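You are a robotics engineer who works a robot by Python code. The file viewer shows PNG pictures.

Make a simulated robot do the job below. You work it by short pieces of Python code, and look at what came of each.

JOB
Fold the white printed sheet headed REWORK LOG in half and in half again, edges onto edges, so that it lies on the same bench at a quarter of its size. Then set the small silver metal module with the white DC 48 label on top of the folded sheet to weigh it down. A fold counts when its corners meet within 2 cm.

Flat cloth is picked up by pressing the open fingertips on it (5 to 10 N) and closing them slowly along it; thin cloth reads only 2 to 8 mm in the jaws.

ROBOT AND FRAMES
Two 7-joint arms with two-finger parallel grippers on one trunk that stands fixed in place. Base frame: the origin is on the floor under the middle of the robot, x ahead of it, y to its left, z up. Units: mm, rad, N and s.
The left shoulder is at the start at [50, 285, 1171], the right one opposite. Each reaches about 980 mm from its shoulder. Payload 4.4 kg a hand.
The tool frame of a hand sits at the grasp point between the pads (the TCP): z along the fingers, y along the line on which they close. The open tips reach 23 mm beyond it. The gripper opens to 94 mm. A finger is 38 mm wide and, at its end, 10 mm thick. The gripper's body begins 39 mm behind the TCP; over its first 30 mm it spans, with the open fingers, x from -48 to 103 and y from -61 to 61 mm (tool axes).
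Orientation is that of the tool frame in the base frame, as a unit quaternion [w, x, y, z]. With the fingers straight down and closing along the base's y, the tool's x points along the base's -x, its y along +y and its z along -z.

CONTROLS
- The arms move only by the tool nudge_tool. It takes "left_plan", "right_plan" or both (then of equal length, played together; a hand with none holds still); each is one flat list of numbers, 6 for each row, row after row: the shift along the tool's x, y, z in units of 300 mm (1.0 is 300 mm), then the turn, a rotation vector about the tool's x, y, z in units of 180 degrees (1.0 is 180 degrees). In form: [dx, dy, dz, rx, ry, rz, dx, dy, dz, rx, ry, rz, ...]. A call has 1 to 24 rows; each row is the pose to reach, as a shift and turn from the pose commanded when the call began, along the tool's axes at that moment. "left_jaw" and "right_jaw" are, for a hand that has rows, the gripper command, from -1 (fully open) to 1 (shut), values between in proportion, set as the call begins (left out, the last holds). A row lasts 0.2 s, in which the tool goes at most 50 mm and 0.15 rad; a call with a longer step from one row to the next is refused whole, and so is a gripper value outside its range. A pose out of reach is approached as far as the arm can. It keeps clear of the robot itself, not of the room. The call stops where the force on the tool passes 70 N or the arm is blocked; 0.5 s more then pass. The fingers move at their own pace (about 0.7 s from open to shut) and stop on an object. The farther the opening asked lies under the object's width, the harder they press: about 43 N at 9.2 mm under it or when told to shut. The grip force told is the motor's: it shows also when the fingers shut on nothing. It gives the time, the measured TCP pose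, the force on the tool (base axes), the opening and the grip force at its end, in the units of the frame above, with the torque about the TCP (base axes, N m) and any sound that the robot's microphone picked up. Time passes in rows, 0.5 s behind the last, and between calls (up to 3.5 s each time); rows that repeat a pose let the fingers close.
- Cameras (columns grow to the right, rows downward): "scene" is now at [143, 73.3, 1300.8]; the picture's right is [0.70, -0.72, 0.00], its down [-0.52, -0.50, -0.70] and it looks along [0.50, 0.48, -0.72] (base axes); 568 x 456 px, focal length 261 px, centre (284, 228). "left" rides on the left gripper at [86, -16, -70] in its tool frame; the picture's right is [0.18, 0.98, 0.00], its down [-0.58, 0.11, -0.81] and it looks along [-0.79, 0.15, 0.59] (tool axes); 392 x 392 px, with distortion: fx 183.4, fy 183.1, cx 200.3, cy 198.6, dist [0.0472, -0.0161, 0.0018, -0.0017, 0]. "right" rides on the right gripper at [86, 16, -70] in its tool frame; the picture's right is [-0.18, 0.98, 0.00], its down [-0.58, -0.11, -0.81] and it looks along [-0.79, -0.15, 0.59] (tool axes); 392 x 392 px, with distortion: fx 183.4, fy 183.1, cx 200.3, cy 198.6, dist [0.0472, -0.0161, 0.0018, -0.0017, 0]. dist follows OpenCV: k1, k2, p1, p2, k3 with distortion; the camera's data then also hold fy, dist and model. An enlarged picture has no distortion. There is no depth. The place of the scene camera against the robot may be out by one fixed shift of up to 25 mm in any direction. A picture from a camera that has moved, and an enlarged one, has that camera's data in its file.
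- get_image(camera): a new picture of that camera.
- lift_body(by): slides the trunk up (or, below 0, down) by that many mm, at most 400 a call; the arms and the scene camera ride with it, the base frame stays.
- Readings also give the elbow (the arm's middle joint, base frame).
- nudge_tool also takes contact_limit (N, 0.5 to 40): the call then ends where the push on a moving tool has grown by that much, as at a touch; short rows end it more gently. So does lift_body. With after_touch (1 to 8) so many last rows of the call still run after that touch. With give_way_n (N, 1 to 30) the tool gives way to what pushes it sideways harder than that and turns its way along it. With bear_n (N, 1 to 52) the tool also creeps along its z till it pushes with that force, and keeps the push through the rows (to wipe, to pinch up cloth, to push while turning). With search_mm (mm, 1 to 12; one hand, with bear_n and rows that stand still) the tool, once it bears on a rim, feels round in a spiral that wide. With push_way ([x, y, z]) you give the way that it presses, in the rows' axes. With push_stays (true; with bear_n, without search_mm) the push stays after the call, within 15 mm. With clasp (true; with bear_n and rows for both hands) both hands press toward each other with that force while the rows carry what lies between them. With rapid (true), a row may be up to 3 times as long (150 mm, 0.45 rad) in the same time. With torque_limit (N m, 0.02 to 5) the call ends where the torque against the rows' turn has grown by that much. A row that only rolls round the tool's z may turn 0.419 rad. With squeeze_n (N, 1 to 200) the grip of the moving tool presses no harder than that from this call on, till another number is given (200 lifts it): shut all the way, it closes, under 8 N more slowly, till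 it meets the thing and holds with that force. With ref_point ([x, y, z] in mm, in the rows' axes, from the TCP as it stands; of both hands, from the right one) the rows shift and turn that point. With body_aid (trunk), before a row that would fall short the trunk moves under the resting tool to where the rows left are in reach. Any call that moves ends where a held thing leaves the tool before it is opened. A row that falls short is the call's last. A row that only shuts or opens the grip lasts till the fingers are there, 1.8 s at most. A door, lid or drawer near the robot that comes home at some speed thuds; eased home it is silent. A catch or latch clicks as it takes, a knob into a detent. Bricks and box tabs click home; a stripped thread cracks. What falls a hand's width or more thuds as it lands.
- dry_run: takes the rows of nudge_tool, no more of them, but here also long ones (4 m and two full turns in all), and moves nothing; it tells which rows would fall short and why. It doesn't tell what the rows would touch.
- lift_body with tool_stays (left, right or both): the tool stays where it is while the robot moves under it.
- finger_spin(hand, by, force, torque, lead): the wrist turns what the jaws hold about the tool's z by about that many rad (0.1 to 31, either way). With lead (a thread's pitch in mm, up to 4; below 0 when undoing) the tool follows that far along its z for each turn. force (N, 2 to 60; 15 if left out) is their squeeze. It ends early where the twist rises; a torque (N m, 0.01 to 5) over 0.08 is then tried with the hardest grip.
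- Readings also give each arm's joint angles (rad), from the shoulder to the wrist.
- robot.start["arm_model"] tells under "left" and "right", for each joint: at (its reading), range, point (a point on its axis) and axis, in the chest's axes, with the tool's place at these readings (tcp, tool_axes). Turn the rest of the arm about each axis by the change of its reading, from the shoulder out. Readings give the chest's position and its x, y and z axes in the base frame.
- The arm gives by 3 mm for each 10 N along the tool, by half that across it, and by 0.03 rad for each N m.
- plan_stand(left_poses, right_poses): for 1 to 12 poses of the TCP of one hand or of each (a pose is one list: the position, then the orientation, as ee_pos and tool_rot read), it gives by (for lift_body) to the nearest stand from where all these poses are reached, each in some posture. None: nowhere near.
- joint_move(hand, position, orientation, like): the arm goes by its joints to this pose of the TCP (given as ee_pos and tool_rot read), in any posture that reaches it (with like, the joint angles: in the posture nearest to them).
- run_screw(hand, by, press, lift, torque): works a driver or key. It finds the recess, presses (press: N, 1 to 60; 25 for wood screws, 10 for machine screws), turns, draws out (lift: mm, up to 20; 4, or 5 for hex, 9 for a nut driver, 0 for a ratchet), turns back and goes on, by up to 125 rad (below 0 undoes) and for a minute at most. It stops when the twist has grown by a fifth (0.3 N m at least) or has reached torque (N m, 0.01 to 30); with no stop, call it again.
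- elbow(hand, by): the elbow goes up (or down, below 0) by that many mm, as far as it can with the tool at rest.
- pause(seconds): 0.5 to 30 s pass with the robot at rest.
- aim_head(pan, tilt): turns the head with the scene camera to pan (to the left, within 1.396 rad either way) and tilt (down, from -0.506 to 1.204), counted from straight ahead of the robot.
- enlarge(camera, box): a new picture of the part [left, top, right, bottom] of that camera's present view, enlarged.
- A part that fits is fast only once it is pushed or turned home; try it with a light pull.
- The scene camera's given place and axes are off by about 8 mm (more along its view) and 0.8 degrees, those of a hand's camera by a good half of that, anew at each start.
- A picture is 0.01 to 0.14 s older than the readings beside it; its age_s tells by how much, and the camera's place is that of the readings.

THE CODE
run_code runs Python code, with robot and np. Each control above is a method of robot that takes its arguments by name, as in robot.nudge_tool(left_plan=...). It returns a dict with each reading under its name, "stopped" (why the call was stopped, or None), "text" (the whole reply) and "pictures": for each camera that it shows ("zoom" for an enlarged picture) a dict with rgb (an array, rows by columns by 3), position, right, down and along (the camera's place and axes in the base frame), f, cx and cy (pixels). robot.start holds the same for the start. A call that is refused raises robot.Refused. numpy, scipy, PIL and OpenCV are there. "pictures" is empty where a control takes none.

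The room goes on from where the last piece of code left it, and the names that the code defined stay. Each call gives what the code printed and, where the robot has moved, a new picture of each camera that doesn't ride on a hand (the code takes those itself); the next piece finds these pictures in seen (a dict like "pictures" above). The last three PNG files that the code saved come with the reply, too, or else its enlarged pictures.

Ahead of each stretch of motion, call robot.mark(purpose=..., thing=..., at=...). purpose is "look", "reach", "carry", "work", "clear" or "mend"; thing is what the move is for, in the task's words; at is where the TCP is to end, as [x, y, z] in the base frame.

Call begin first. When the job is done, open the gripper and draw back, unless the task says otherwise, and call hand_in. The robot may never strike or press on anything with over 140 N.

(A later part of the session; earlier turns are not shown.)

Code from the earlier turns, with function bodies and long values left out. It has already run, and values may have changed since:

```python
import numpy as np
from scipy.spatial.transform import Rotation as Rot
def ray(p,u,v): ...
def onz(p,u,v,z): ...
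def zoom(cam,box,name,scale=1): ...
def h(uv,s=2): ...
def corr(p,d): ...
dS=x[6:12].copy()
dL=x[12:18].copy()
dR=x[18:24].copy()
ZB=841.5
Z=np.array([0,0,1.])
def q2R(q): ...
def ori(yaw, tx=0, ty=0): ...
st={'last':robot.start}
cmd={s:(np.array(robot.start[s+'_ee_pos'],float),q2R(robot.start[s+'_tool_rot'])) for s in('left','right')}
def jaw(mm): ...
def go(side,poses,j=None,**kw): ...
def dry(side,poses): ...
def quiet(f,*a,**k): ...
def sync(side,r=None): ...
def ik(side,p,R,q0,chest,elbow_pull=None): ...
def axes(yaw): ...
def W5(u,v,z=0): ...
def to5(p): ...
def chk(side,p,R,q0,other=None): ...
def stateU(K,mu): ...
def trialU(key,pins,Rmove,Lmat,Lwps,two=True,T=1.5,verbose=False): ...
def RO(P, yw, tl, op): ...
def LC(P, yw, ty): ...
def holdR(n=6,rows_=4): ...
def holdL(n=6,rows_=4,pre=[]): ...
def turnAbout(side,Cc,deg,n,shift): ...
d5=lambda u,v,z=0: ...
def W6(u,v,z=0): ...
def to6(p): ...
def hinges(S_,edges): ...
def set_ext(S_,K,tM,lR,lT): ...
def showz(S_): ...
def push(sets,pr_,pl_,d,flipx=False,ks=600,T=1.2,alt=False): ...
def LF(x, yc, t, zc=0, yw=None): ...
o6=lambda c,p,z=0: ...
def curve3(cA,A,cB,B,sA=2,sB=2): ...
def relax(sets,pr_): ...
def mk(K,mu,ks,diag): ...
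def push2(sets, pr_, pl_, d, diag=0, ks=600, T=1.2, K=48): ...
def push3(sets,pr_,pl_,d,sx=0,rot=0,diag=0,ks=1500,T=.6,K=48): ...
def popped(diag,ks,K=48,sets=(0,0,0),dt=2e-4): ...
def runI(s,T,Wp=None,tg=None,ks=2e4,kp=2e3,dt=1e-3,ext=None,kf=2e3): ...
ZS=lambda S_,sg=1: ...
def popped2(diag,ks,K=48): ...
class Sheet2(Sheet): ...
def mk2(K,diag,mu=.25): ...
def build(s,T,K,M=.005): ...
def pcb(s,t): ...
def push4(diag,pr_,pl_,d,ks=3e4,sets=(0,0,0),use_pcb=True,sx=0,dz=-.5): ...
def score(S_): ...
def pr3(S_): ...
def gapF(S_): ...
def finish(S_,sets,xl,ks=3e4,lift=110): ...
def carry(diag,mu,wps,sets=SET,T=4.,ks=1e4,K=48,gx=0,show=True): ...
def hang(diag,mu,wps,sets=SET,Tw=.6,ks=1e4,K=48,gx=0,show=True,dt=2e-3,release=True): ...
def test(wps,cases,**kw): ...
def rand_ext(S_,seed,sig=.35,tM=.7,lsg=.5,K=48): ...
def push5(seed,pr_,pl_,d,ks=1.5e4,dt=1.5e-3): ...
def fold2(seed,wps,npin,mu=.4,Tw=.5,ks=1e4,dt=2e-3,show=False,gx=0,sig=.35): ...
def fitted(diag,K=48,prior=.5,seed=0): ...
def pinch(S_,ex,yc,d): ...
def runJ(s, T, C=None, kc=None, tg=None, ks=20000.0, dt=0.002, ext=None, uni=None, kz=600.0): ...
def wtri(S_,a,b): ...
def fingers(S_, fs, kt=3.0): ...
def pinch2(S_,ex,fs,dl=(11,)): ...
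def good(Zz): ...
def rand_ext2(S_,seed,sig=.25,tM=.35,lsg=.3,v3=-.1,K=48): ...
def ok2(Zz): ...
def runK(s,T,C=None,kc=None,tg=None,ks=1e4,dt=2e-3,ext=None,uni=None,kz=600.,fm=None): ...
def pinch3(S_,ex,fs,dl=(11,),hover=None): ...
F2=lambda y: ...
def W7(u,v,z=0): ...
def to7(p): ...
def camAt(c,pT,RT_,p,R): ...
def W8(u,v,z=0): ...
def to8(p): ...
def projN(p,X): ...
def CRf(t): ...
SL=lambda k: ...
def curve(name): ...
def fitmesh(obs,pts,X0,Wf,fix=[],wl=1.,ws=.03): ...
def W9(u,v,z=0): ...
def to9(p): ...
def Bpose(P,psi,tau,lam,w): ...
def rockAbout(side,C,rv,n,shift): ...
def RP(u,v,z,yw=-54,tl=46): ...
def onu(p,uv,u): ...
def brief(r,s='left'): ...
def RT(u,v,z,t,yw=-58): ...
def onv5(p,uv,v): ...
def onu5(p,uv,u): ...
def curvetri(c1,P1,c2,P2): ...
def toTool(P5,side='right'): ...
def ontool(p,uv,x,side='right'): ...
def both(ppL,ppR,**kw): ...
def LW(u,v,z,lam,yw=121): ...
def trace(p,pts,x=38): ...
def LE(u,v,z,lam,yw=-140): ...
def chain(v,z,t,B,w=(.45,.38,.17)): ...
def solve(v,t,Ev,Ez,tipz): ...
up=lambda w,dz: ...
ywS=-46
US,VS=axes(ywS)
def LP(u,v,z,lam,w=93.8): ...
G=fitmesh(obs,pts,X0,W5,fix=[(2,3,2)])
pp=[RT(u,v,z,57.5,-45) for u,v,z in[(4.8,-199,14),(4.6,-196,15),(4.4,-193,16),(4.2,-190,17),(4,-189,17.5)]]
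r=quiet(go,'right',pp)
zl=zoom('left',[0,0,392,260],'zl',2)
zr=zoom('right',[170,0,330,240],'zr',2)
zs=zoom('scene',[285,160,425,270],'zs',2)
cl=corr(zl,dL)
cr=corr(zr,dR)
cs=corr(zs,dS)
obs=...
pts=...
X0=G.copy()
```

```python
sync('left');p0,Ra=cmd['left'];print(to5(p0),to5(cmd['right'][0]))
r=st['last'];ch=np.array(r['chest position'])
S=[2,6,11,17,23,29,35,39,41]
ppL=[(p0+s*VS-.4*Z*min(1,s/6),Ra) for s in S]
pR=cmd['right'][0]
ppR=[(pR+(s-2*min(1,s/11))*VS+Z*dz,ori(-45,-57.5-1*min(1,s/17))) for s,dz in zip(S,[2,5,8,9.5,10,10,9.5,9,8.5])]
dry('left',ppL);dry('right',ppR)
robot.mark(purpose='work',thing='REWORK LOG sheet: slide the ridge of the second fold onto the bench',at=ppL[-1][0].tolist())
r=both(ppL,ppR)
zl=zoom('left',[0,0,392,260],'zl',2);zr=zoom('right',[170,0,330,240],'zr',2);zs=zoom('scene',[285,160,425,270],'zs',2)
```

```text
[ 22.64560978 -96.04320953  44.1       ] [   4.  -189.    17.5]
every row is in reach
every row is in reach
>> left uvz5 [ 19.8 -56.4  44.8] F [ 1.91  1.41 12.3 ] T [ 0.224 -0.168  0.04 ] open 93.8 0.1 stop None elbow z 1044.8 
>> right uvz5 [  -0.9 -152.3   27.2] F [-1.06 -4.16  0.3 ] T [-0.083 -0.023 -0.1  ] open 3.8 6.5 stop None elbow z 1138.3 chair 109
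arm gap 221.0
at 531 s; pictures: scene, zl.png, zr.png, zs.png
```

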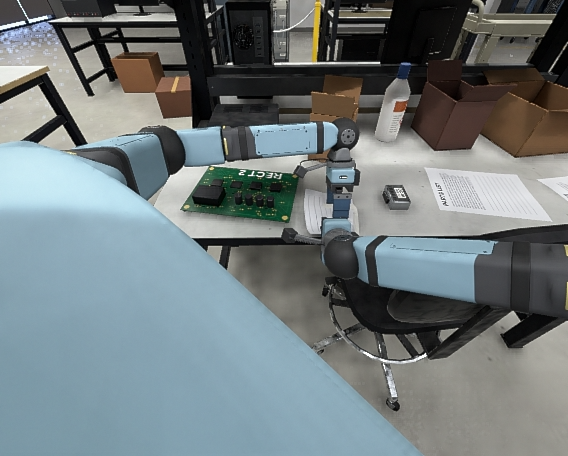

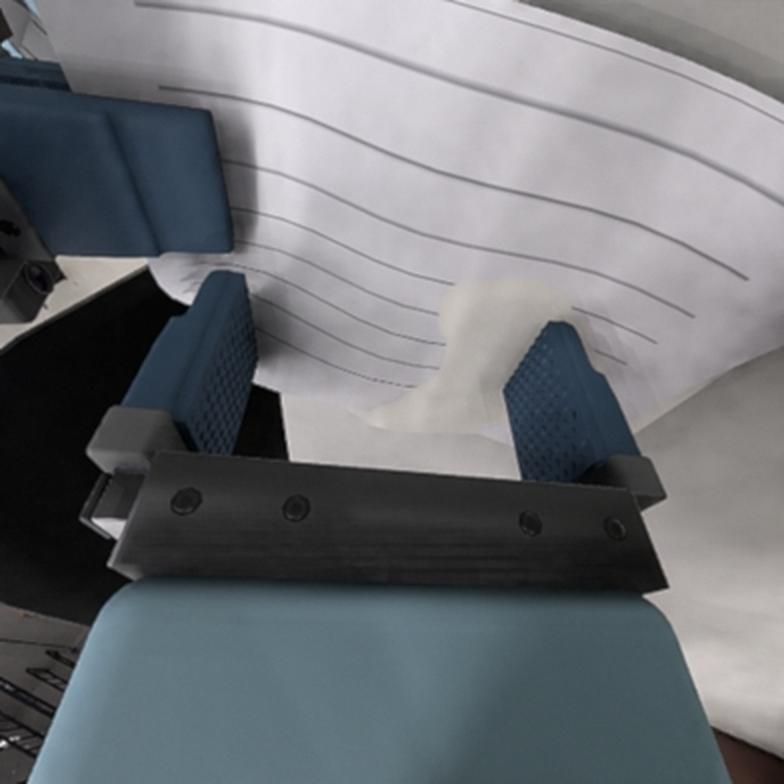

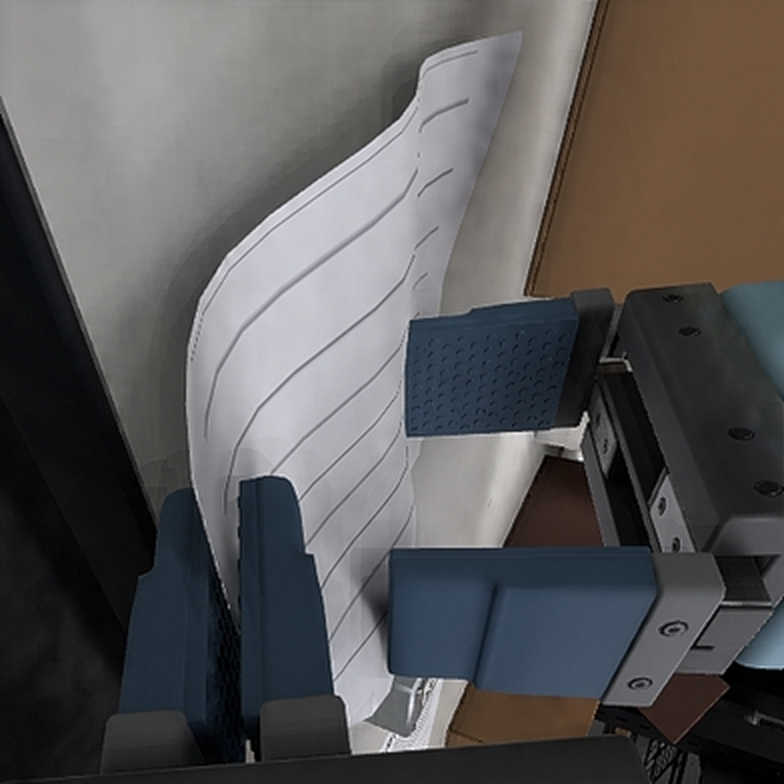

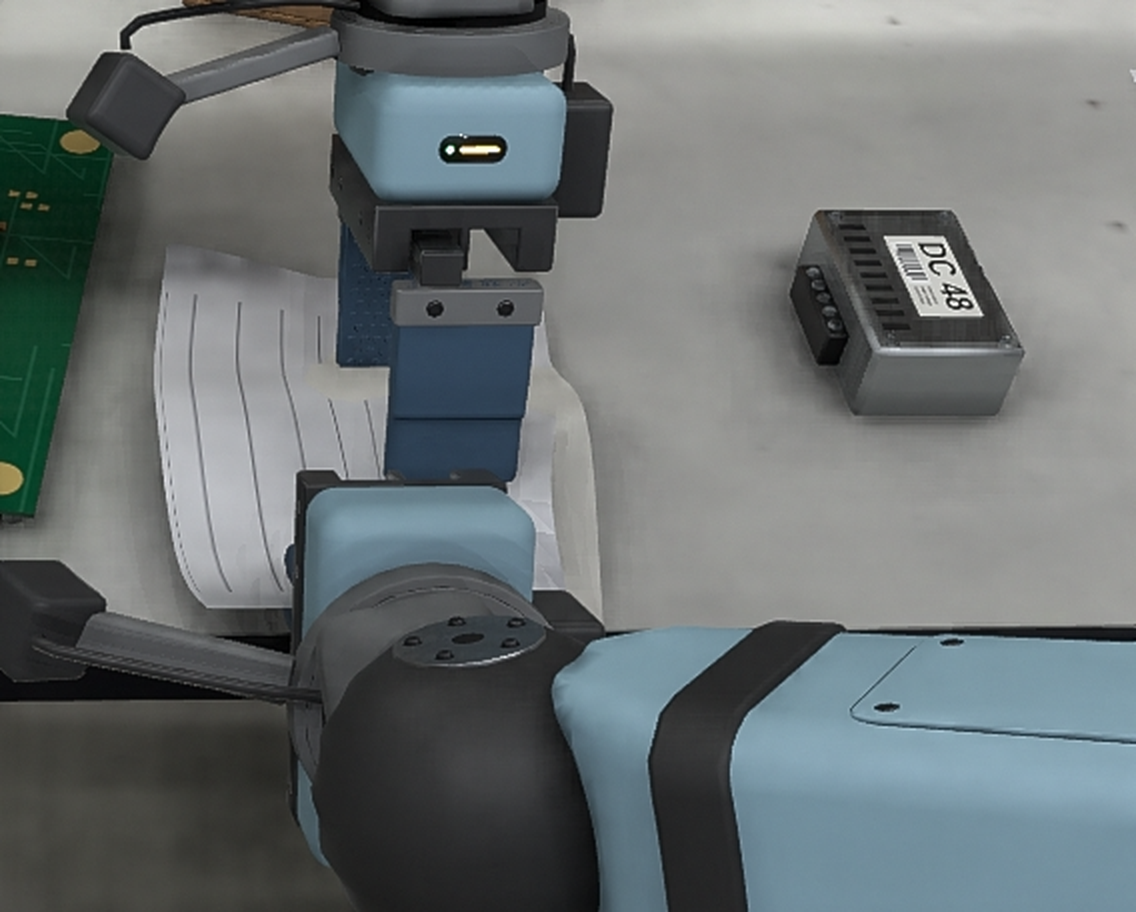

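```python
zs2=zoom('scene',[335,190,370,245],'zs2',2);zr2=zoom('right',[215,130,295,240],'zr2',2);zl2=zoom('left',[60,110,260,240],'zl2',2)
r=robot.pause(seconds=0.5) if False else st['last']
print(to5(corr(zs2,dS)['position']).round(),to5(corr(zr2,dR)['position']).round(),to5(corr(zl2,dL)['position']).round())
```

```text
[ -62. -574.  473.] [ -81. -212.   78.] [-66. -51. 115.]
at 531 s; pictures: zs2.png, zr2.png, zl2.png
```

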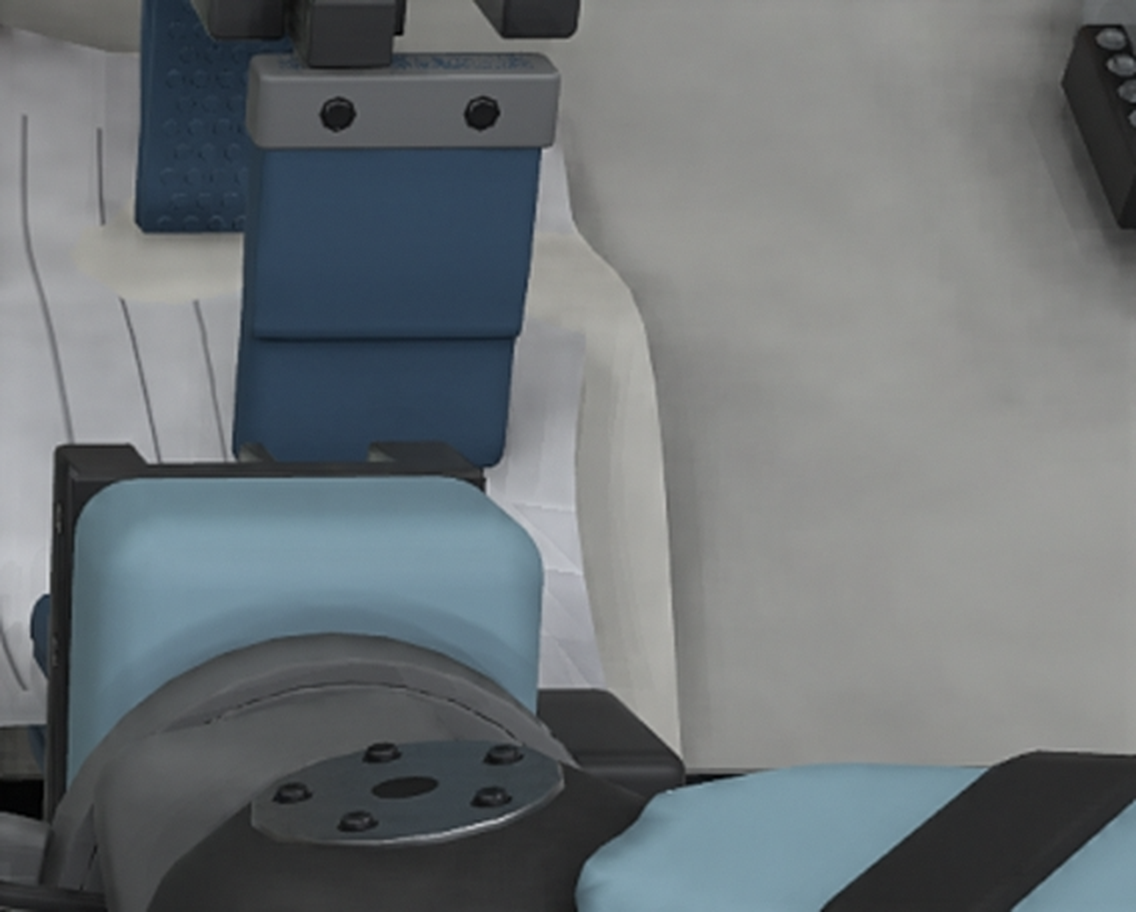

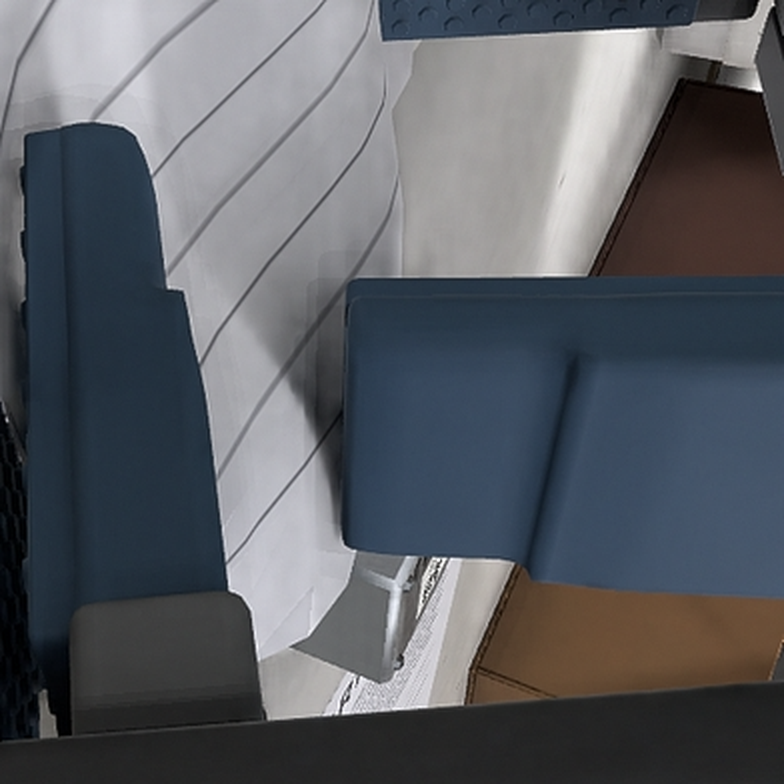

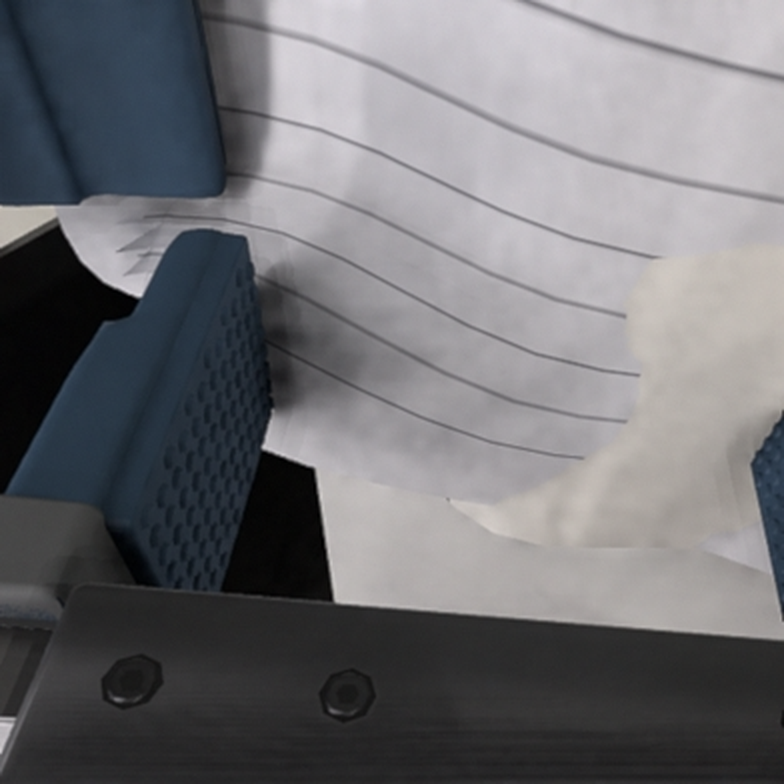

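```python
def curvetri(cA,ptsA,cB,polyB,lo=40,hi=320):
    poly=np.array([h(p) for p in polyB]);d=poly[1:]-poly[:-1];out=[]
    for uv in ptsA:
        o,dd=ray(cA,*h(uv));dd=dd/np.linalg.norm(dd);T=np.arange(lo,hi,.5);X=o+T[:,None]*dd;q=projN(cB,X)
        t=np.clip(((q[:,None]-poly[None,:-1])*d).sum(2)/(d*d).sum(1),0,1);D=np.linalg.norm(q[:,None]-poly[None,:-1]-t[...,None]*d,axis=2).min(1);k=D.argmin()
        out.append((to5(X[k]).round().tolist(),round(float(D[k]),1)))
    return out
c2=corr(zs2,dS);l2=corr(zl2,dL);r2=corr(zr2,dR)
top=[(586,335),(580,400),(576,470),(580,540),(592,620),(605,690),(615,740)]
bot=[(575,225),(610,265),(635,300),(652,380),(665,500),(675,650),(681,760)]
print('top L',curvetri(l2,[(60,215),(80,262),(130,295),(265,452),(316,467),(380,485),(447,498),(490,503)],c2,top))
print('top R',curvetri(r2,[(260,660),(310,632),(335,590),(355,552),(404,270),(404,220),(395,125)],c2,top))
print('bot L',curvetri(l2,[(447,498),(490,530),(560,546),(640,548),(710,549),(770,570)],c2,bot))
print('bottom edge on bench',[to5(onz(c2,*h(uv),ZB+2)).round().tolist() for uv in bot])
l9L=[(275,343),(340,380),(420,415),(490,441),(580,458)];l9R=[(228,565),(280,490),(342,412),(375,370)]
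print('l9',curvetri(l2,l9L,r2,l9R+[(400,320),(404,270)]))
l8L=[(260,276),(330,312),(420,365),(520,404),(620,421)];l8R=[(220,482),(270,400),(345,290),(385,225),(398,180)]
print('l8',curvetri(l2,l8L,r2,l8R))
l7L=[(200,217),(290,234),(380,278),(460,322),(540,354),(635,375)];l7R=[(203,364),(240,295),(300,225),(360,155),(384,95)]
print('l7',curvetri(l2,l7L,r2,l7R))
l6L=[(230,173),(320,192),(400,232),(480,270),(550,297),(622,316)];l6R=[(168,275),(220,205),(280,143),(340,78),(372,25)]
print('l6',curvetri(l2,l6L,r2,l6R))
l5L=[(222,107),(320,130),(400,162),(490,205),(570,236),(650,257)];l5R=[(156,177),(190,135),(250,75),(322,3)]
print('l5',curvetri(l2,l5L,r2,l5R))
p,R=np.array(r['left_ee_pos']),q2R(r['left_tool_rot'])
print([to5(p+R.apply(c)).round(1).tolist() for c in([19,-47,23],[-19,-47,23],[-19,-56,23],[19,55,23],[-19,55,23])])
```

```text
top L [([46.0, -162.0, 25.0], 80.2), ([53.0, -157.0, 28.0], 48.3), ([59.0, -149.0, 25.0], 25.9), ([60.0, -105.0, 44.0], 0.2), ([62.0, -95.0, 41.0], 0.4), ([64.0, -83.0, 37.0], 0.5), ([67.0, -70.0, 31.0], 0.1), ([68.0, -62.0, 26.0], 0.2)]
top R [([60.0, -125.0, 40.0], 0.1), ([59.0, -119.0, 44.0], 0.3), ([60.0, -112.0, 44.0], 0.0), ([60.0, -104.0, 44.0], 0.3), ([65.0, -42.0, 27.0], 37.5), ([64.0, -30.0, 23.0], 52.6), ([63.0, -6.0, 11.0], 79.3)]
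bot L [([79.0, -72.0, 23.0], 0.2), ([78.0, -60.0, 26.0], 0.2), ([80.0, -44.0, 21.0], 0.3), ([83.0, -25.0, 9.0], 0.2), ([84.0, -8.0, -2.0], 0.1), ([80.0, 7.0, -1.0], 8.0)]
bottom edge on bench [[77.0, -0.0, 2.0], [82.0, -10.0, 2.0], [85.0, -19.0, 2.0], [86.0, -38.0, 2.0], [85.0, -67.0, 2.0], [83.0, -100.0, 2.0], [82.0, -123.0, 2.0]]
l9 [([28.0, -102.0, 43.0], 0.2), ([31.0, -91.0, 42.0], 0.1), ([35.0, -78.0, 38.0], 0.2), ([42.0, -66.0, 31.0], 13.7), ([48.0, -49.0, 20.0], 42.6)]
l8 [([22.0, -108.0, 37.0], 0.1), ([23.0, -96.0, 37.0], 0.3), ([27.0, -80.0, 35.0], 0.2), ([30.0, -63.0, 30.0], 6.5), ([36.0, -45.0, 18.0], 38.3)]
l7 [([20.0, -121.0, 34.0], 20.6), ([20.0, -109.0, 28.0], 0.0), ([18.0, -91.0, 29.0], 0.2), ([18.0, -76.0, 30.0], 0.1), ([19.0, -63.0, 28.0], 0.2), ([23.0, -47.0, 18.0], 26.7)]
l6 [([13.0, -118.0, 29.0], 27.3), ([15.0, -107.0, 21.0], 0.3), ([15.0, -92.0, 22.0], 0.2), ([11.0, -77.0, 25.0], 0.1), ([10.0, -65.0, 26.0], 0.3), ([12.0, -54.0, 20.0], 16.5)]
l5 [([2.0, -119.0, 29.0], 37.4), ([5.0, -108.0, 20.0], 5.8), ([5.0, -95.0, 19.0], 0.2), ([2.0, -78.0, 22.0], 0.2), ([3.0, -66.0, 18.0], 12.4), ([6.0, -54.0, 10.0], 32.7)]
[[5.5, -110.0, 40.4], [43.3, -106.7, 40.7], [44.0, -115.0, 44.0], [-2.5, -15.4, 3.1], [35.3, -12.0, 3.5]]
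at 531 s; pictures: none, as the robot has not moved
```

```python
robot.mark(purpose='mend',thing='REWORK LOG sheet: bring its popped top layer back onto the lower one',at=(cmd['right'][0]+28*Z-7*VS).tolist())
pR,RRr=cmd['right'];print(to5(pR))
ppR=[(pR+dv*VS+dz*Z,RRr) for dv,dz in[(-.5,1),(-2,4),(-4.5,9),(-7,14),(-8,19),(-8,24),(-7.5,27),(-7.5,28)]]
r=both([cmd['left']]*8,ppR,left_jaw=jaw(86))
zl=zoom('left',[0,0,392,260],'zl',2);zr=zoom('right',[170,0,330,240],'zr',2);zs=zoom('scene',[285,160,425,270],'zs',2)
```

```text
[   0.60092603 -150.14840677   26.        ]
>> left uvz5 [ 18.3 -54.3  41.1] F [1.11 0.9  7.5 ] T [ 0.182 -0.045  0.09 ] open 85.5 0.0 stop None elbow z 1044.6 
>> right uvz5 [   0.4 -156.5   55. ] F [-0.65  0.78 -1.6 ] T [-0.087  0.019  0.02 ] open 3.1 4.3 stop None elbow z 1158.3 chair 119
arm gap 203.0
at 533 s; pictures: scene, zl.png, zr.png, zs.png
```

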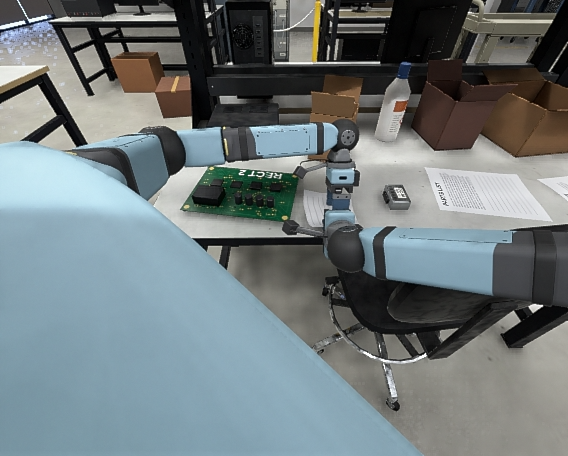

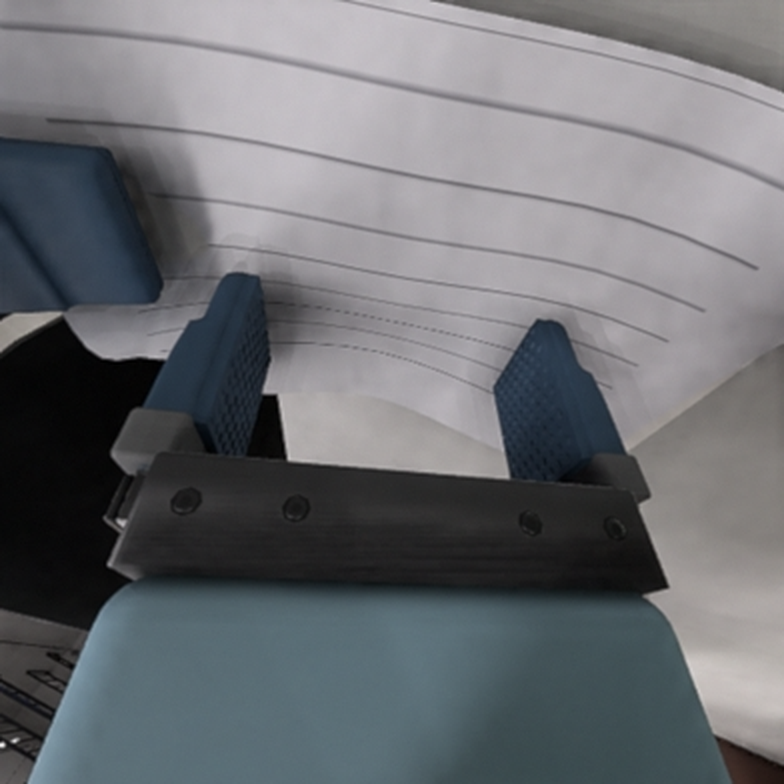

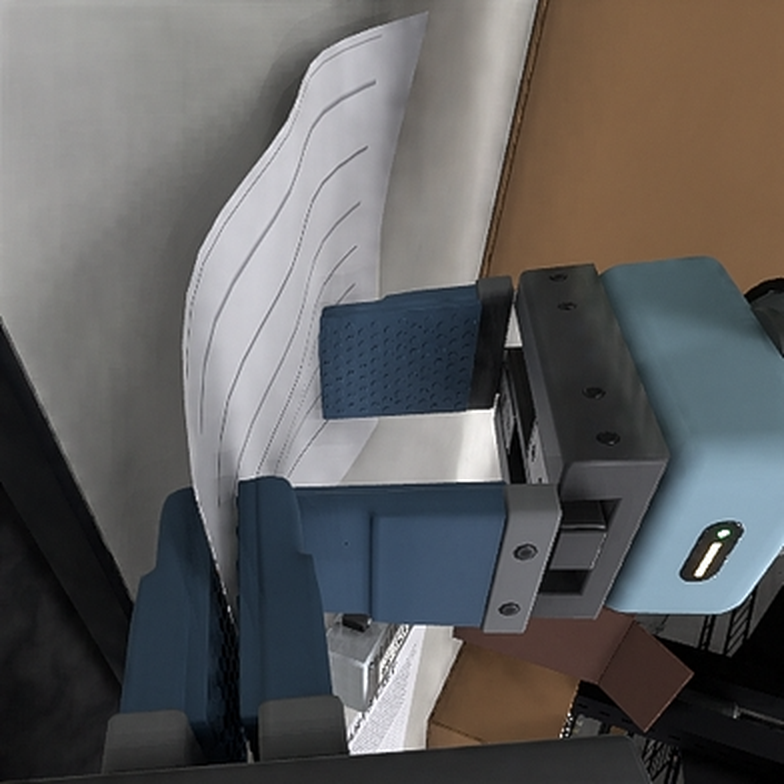

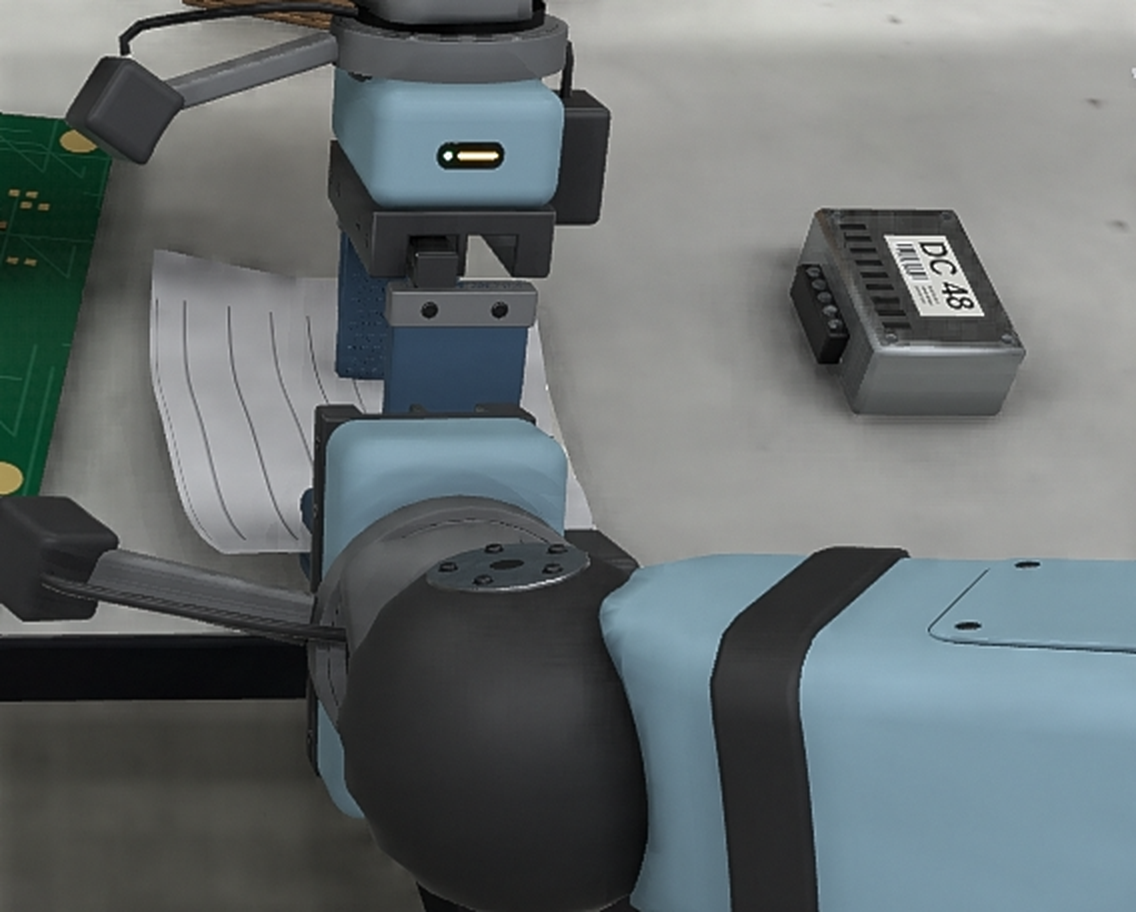

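```python
cl=corr(zl,dL);cr=corr(zr,dR);cs=corr(zs,dS)
obs=[(cl,'crease',[(440,2),(540,21),(640,45),(720,68),(780,94)]),(cl,'l2',[(20,26),(150,34),(300,59),(450,93),(600,120),(700,151),(780,188)]),(cl,'l3',[(120,122),(220,134),(330,159),(450,184),(600,209),(700,244)]),
(cl,'l4',[(160,195),(230,202),(340,226),(450,245),(600,271)]),(cl,'l5',[(215,245),(300,259),(400,278),(500,292),(600,313)]),(cl,'l6',[(170,277),(275,283),(360,300),(450,313),(520,324)]),(cl,'l7',[(275,305),(360,317),(440,333),(515,347)]),(cl,'l8',[(275,321),(340,325),(420,343),(500,369)]),(cl,'l9',[(275,345),(330,343),(400,357),(490,390)]),(cl,'open',[(270,395),(330,394),(380,398),(440,423),(500,452),(105,358),(160,357)]),(cl,'far',[(780,343),(700,390),(635,443)]),(cl,'front',[(68,318),(85,345)]),
(cr,'crease',[(186,440),(183,350),(190,280),(215,220),(260,160),(290,115),(305,70),(325,45),(380,23)]),(cr,'l2',[(203,350),(220,290),(260,222),(295,165),(310,125),(335,98)]),(cr,'l3',[(219,450),(225,390),(255,320),(290,260),(310,205),(335,170)]),(cr,'l4',[(242,460),(265,385),(295,320),(315,260),(335,225)]),(cr,'l5',[(260,470),(285,400),(308,330),(330,275)]),(cr,'l9',[(292,470),(328,422)]),(cr,'open',[(340,480),(378,420)]),(cr,'far',[(418,55),(395,150),(380,220),(378,285)]),
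(cs,'crease',[(152,300),(151,370),(165,440),(185,510),(205,540)]),(cs,'l2',[(186,350),(198,420),(212,480),(226,520)]),(cs,'l3',[(232,350),(250,410),(265,470),(278,515)]),(cs,'l4',[(278,355),(298,410),(312,460)]),(cs,'l5',[(315,365),(335,400)]),(cs,'open',[(540,345),(552,400),(570,460),(594,525)]),(cs,'far',[(210,262),(270,274),(335,278)]),(cs,'front',[(255,552),(300,552)])]
pts=[(cr,0.,1.,(428,12)),(cs,0.,1.,(155,250)),(cs,0.,0.,(224,553)),(cr,0.,0.,(192,492)),(cl,SL(3),.9,(757,268)),(cl,SL(4),.9,(705,310)),(cl,SL(5),.9,(668,341)),(cl,SL(6),.9,(637,365)),(cl,SL(7),.9,(611,388)),(cl,SL(3),.1,(47,120)),(cl,SL(8),.1,(140,312)),(cl,SL(9),.1,(150,335)),(cr,SL(2),.9,(375,82)),(cr,SL(3),.9,(367,148)),(cr,SL(4),.9,(360,203)),(cr,SL(5),.9,(356,246)),(cr,SL(6),.9,(353,284)),(cr,SL(2),.1,(202,433)),(cs,SL(2),.9,(186,299)),(cs,SL(3),.9,(229,305)),(cs,SL(2),.1,(243,539)),(cs,SL(3),.1,(296,538))]
X0=np.array([[[-42+34.6*i-4*j,[-160,-116,-66,-17,35][j],[55,30,14,2,4][j]] for j in range(5)] for i in range(5)],float)
G3=fitmesh(obs,pts,X0,W5,fix=[(2,3,2)])
r=st['last'];p,R=np.array(r['left_ee_pos']),q2R(r['left_tool_rot'])
print([to5(p+R.apply(c)).round(1).tolist() for c in([19,-43,23],[-19,-43,23],[-19,-52,23],[19,51,23],[-19,51,23])],(ori(ywS).inv()*R).as_euler('XYZ',degrees=True).round(1),to5(cmd['left'][0]).round(1))
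```

```text
rms image 1.45 max 6.8 mesh 4.4
( -62   32  14)  ( -31   33   6)  (   3   34   1)  (  37   36   5)  (  72   38   4)
( -60  -20   4)  ( -30  -20   5)  (   8  -18   3)  (  41  -17   1)  (  74  -15   7)
( -55  -70  22)  ( -22  -69  19)  (  12  -67  19)  (  44  -70   8)  (  78  -67   9)
( -50 -122  35)  ( -16 -119  31)  (  17 -115  39)  (  49 -118  28)  (  82 -115  33)
( -41 -167  61)  ( -10 -161  63)  (  22 -166  50)  (  53 -161  59)  (  82 -169  45)
[[3.5, -104.2, 35.4], [41.4, -101.0, 35.7], [42.0, -109.4, 39.0], [-3.5, -17.1, 0.8], [34.3, -13.9, 1.1]] [21.6 -0.3  0.4] [ 19.1 -55.2  43.7]
at 533 s; pictures: none, as the robot has not moved
```

```python
robot.mark(purpose='work',thing='REWORK LOG sheet: push up the second fold',at=(cmd['right'][0]+7*VS-6*Z).tolist())
pR,RRr=cmd['right']
ppR=[(pR+dv*VS+dz*Z,Rot.from_euler('z',a,degrees=True)*RRr) for dv,dz,a in[(1,-.3,-.7),(2.5,-1,-1.5),(4,-2,-2),(5,-3.5,-2),(5.5,-5,-2)]]
r=quiet(go,'right',ppR);brief(r,'left')
zl=zoom('left',[0,0,392,260],'zl',2);zr=zoom('right',[170,0,330,240],'zr',2);zs=zoom('scene',[285,160,425,270],'zs',2)
```

```text
>> right uvz5 [  -1.3 -152.7   51. ] F [-0.79 -6.05  1.7 ] T [-0.053 -0.034 -0.05 ] open 2.4 5.5 stop None elbow z 1151.0 chair 121
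>> left uvz5 [ 18.5 -56.2  40.3] F [0.74 4.42 5.7 ] T [ 0.312 -0.06  -0.04 ] open 85.8 0.1 stop None elbow z 1044.6
at 534 s; pictures: scene, zl.png, zr.png, zs.png
```

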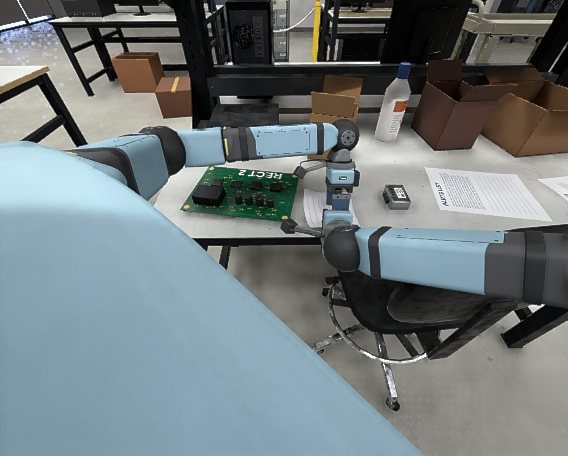

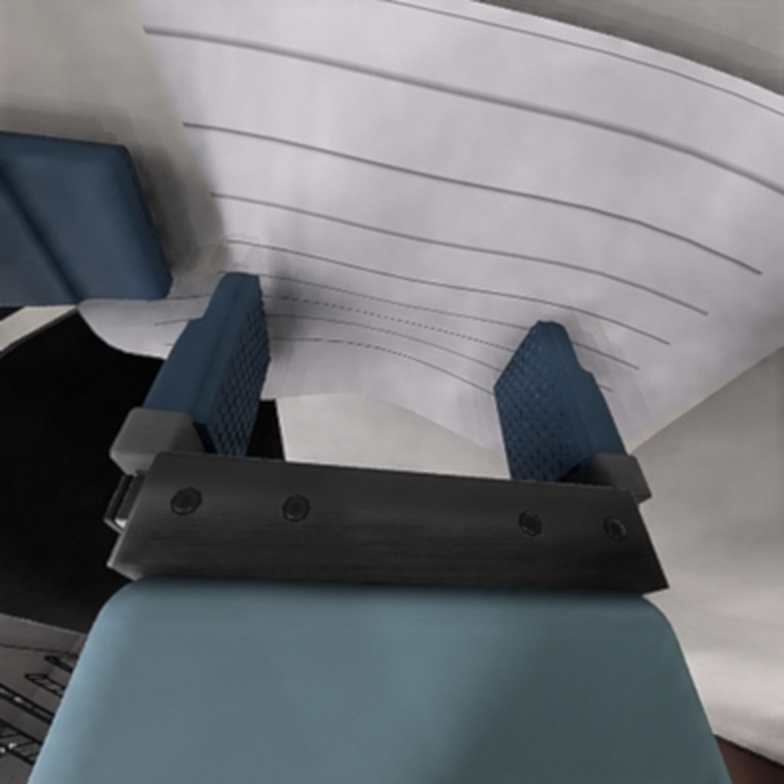

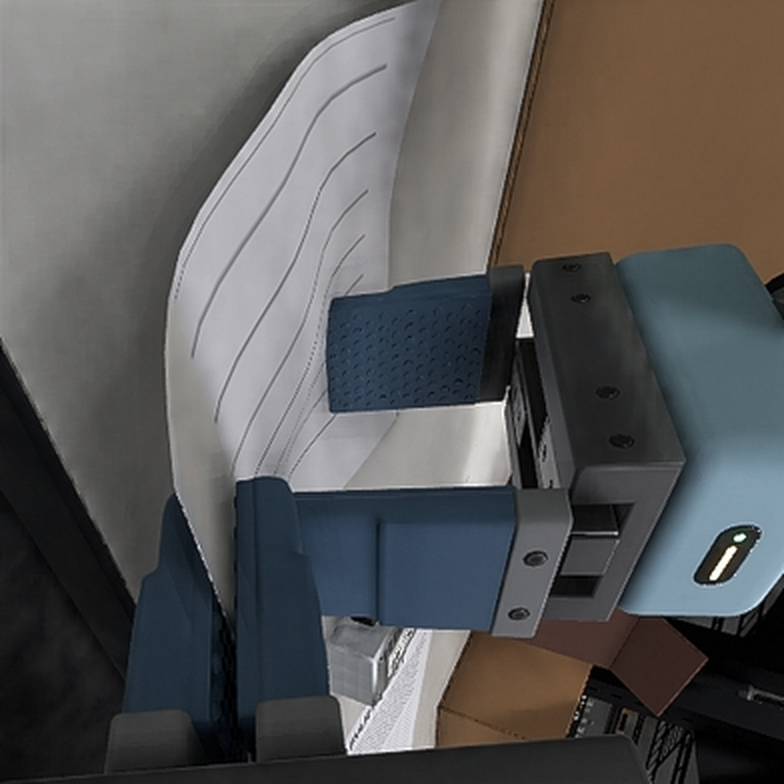

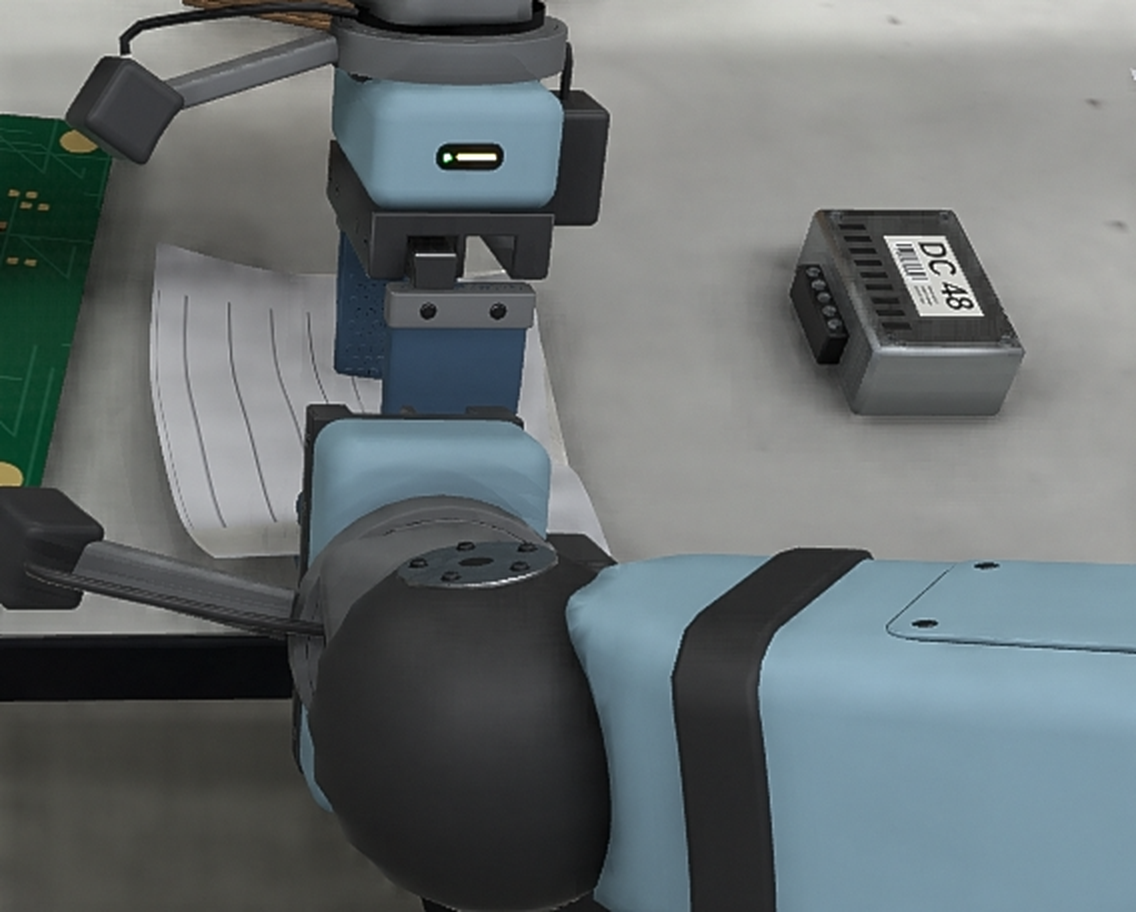

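```python
cl=corr(zl,dL)
for z in(1,4): print([to5(onz(cl,*h(uv),ZB+z)).round(1).tolist() for uv in[(761,273),(707,314),(670,344),(639,368),(611,390)]])
r=st['last'];ch=np.array(r['chest position']);q=np.array(r['left_joint angles']);qq=np.array(r['right_joint angles'])
def LI(u,v,z,lam,w=93.8,yw=-46.5):
    # inner bottom edge of the back fingertip at (u,v,z)
    R=Rot.from_rotvec(np.radians(-lam)*axes(yw)[0])*ori(yw)
    return (W5(u,v,z)-R.apply([0,w/2,23]),R)
p,R=cmd['left'];print('cmd inner edge at 94',to5(p+R.apply([0,46.9,23])).round(1),'right cmd',to5(cmd['right'][0]).round(1))
for L,Rr in[(LI(24,-58,3,1),RT(3,-206,25,58,-45)),(LI(24,-58,1,0),RT(3,-195,14,58,-45))]:
    q1=ik('left',*L,q,ch);q2=chk('right',*Rr,qq,q1);chk('left',*L,q,q2)
    print('front finger outer',[to5(L[0]+L[1].apply(c)).round().tolist() for c in([19,-56,23],[19,-62,-2],[19,-61,-39],[19,-61,-69])],'right upper',[to5(Rr[0]+Rr[1].apply(c)).round().tolist() for c in([-19,11,23],[-19,17,-2],[-19,61,-39],[-19,61,-69])])
```

```text
[[-33.3, 15.8, 1.0], [-19.0, 15.4, 1.0], [-6.6, 15.5, 1.0], [5.5, 15.3, 1.0], [18.4, 15.2, 1.0]]
[[-34.2, 14.1, 4.0], [-20.3, 13.6, 4.0], [-8.2, 13.8, 4.0], [3.6, 13.6, 4.0], [16.1, 13.5, 4.0]]
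cmd inner edge at 94 [ 16.3 -19.6   5.6] right cmd [   0.8 -152.1   49. ]
[   3. -206.   25.] err 0.0 chair 144.0 arms 194.0 q [ 1.69 -0.35 -2.27  1.64 -2.86  0.89  0.54] wrist [  17. -343.  111.]
[  28. -104.   27.] err 0.0 chair 204.0 arms 194.0 q [ 0.99  0.9  -1.2   1.85  1.22 -1.57  0.07] wrist [  27. -102.  189.]
front finger outer [[13.0, -162.0, 5.0], [14.0, -168.0, 30.0], [13.0, -166.0, 67.0], [13.0, -165.0, 97.0]] right upper [[19.0, -179.0, 22.0], [21.0, -197.0, 40.0], [22.0, -205.0, 97.0], [25.0, -230.0, 113.0]]
[   3. -195.   14.] err 0.1 chair 139.0 arms 194.0 q [ 1.71 -0.4  -2.32  1.59 -2.86  0.85  0.62] wrist [  17. -332.  100.]
[  28. -105.   24.] err 0.0 chair 204.0 arms 194.0 q [ 0.98  0.89 -1.21  1.85  1.2  -1.56  0.08] wrist [  28. -105.  186.]
front finger outer [[13.0, -162.0, 1.0], [14.0, -168.0, 26.0], [14.0, -167.0, 63.0], [14.0, -167.0, 93.0]] right upper [[19.0, -168.0, 11.0], [21.0, -186.0, 29.0], [22.0, -194.0, 86.0], [25.0, -219.0, 102.0]]
at 534 s; pictures: none, as the robot has not moved
```

```python
r=st['last'];cmd['left']=(W5(18.4,-56.9,38.8),Rot.from_rotvec(-0.009*US)*q2R(r['left_tool_rot']))
p,R=cmd['left'];print(to5(p+R.apply([0,46.9,23])).round(1))
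robot.mark(purpose='work',thing='REWORK LOG sheet: raise the second fold over the bench edge',at=LI(24,-57,3,1)[0].tolist())
T=[0,.06,.18,.33,.5,.67,.82,.93,1]
ppL=[];ppR=[]
for t in T:
    lam=22-20.5*t
    ppL.append(LI(16+8*t,-21.5-35*t,3.2+8*np.sin(np.radians(lam)),lam,yw=-46-.5*t))
    ppR.append(RT(.8+2.2*t,-155-47.5*t,49-24*t,58.5-.5*t,-47+t))
ppL=[ppL[0]]+ppL;ppR=[ppR[0]]+ppR
r=both(ppL,ppR,left_jaw=-1.0)
p,R=np.array(r['left_ee_pos']),q2R(r['left_tool_rot']);print([to5(p+R.apply(c)).round(1).tolist() for c in([19,47,23],[-19,47,23],[19,-47,23],[-19,-47,23])])
zl=zoom('left',[0,0,392,260],'zl',2);zr=zoom('right',[170,0,330,240],'zr',2);zs=zoom('scene',[285,160,425,270],'zs',2)
```

```text
[ 15.7 -22.1  -0.1]
>> left uvz5 [  27.6 -101.    26.8] F [ 1.2  -0.58  0.2 ] T [ 0.023 -0.019  0.03 ] open 93.8 0.0 stop None elbow z 1047.5 
>> right uvz5 [   3.  -200.8   26.4] F [-0.64 -0.64  0.4 ] T [-0.027 -0.017  0.07 ] open 1.9 8.0 stop None elbow z 1201.5 chair 139
arm gap 193.0
[[4.8, -56.3, 2.8], [42.7, -53.2, 2.5], [12.4, -149.9, 5.1], [50.2, -146.9, 4.8]]
at 536 s; pictures: scene, zl.png, zr.png, zs.png
```

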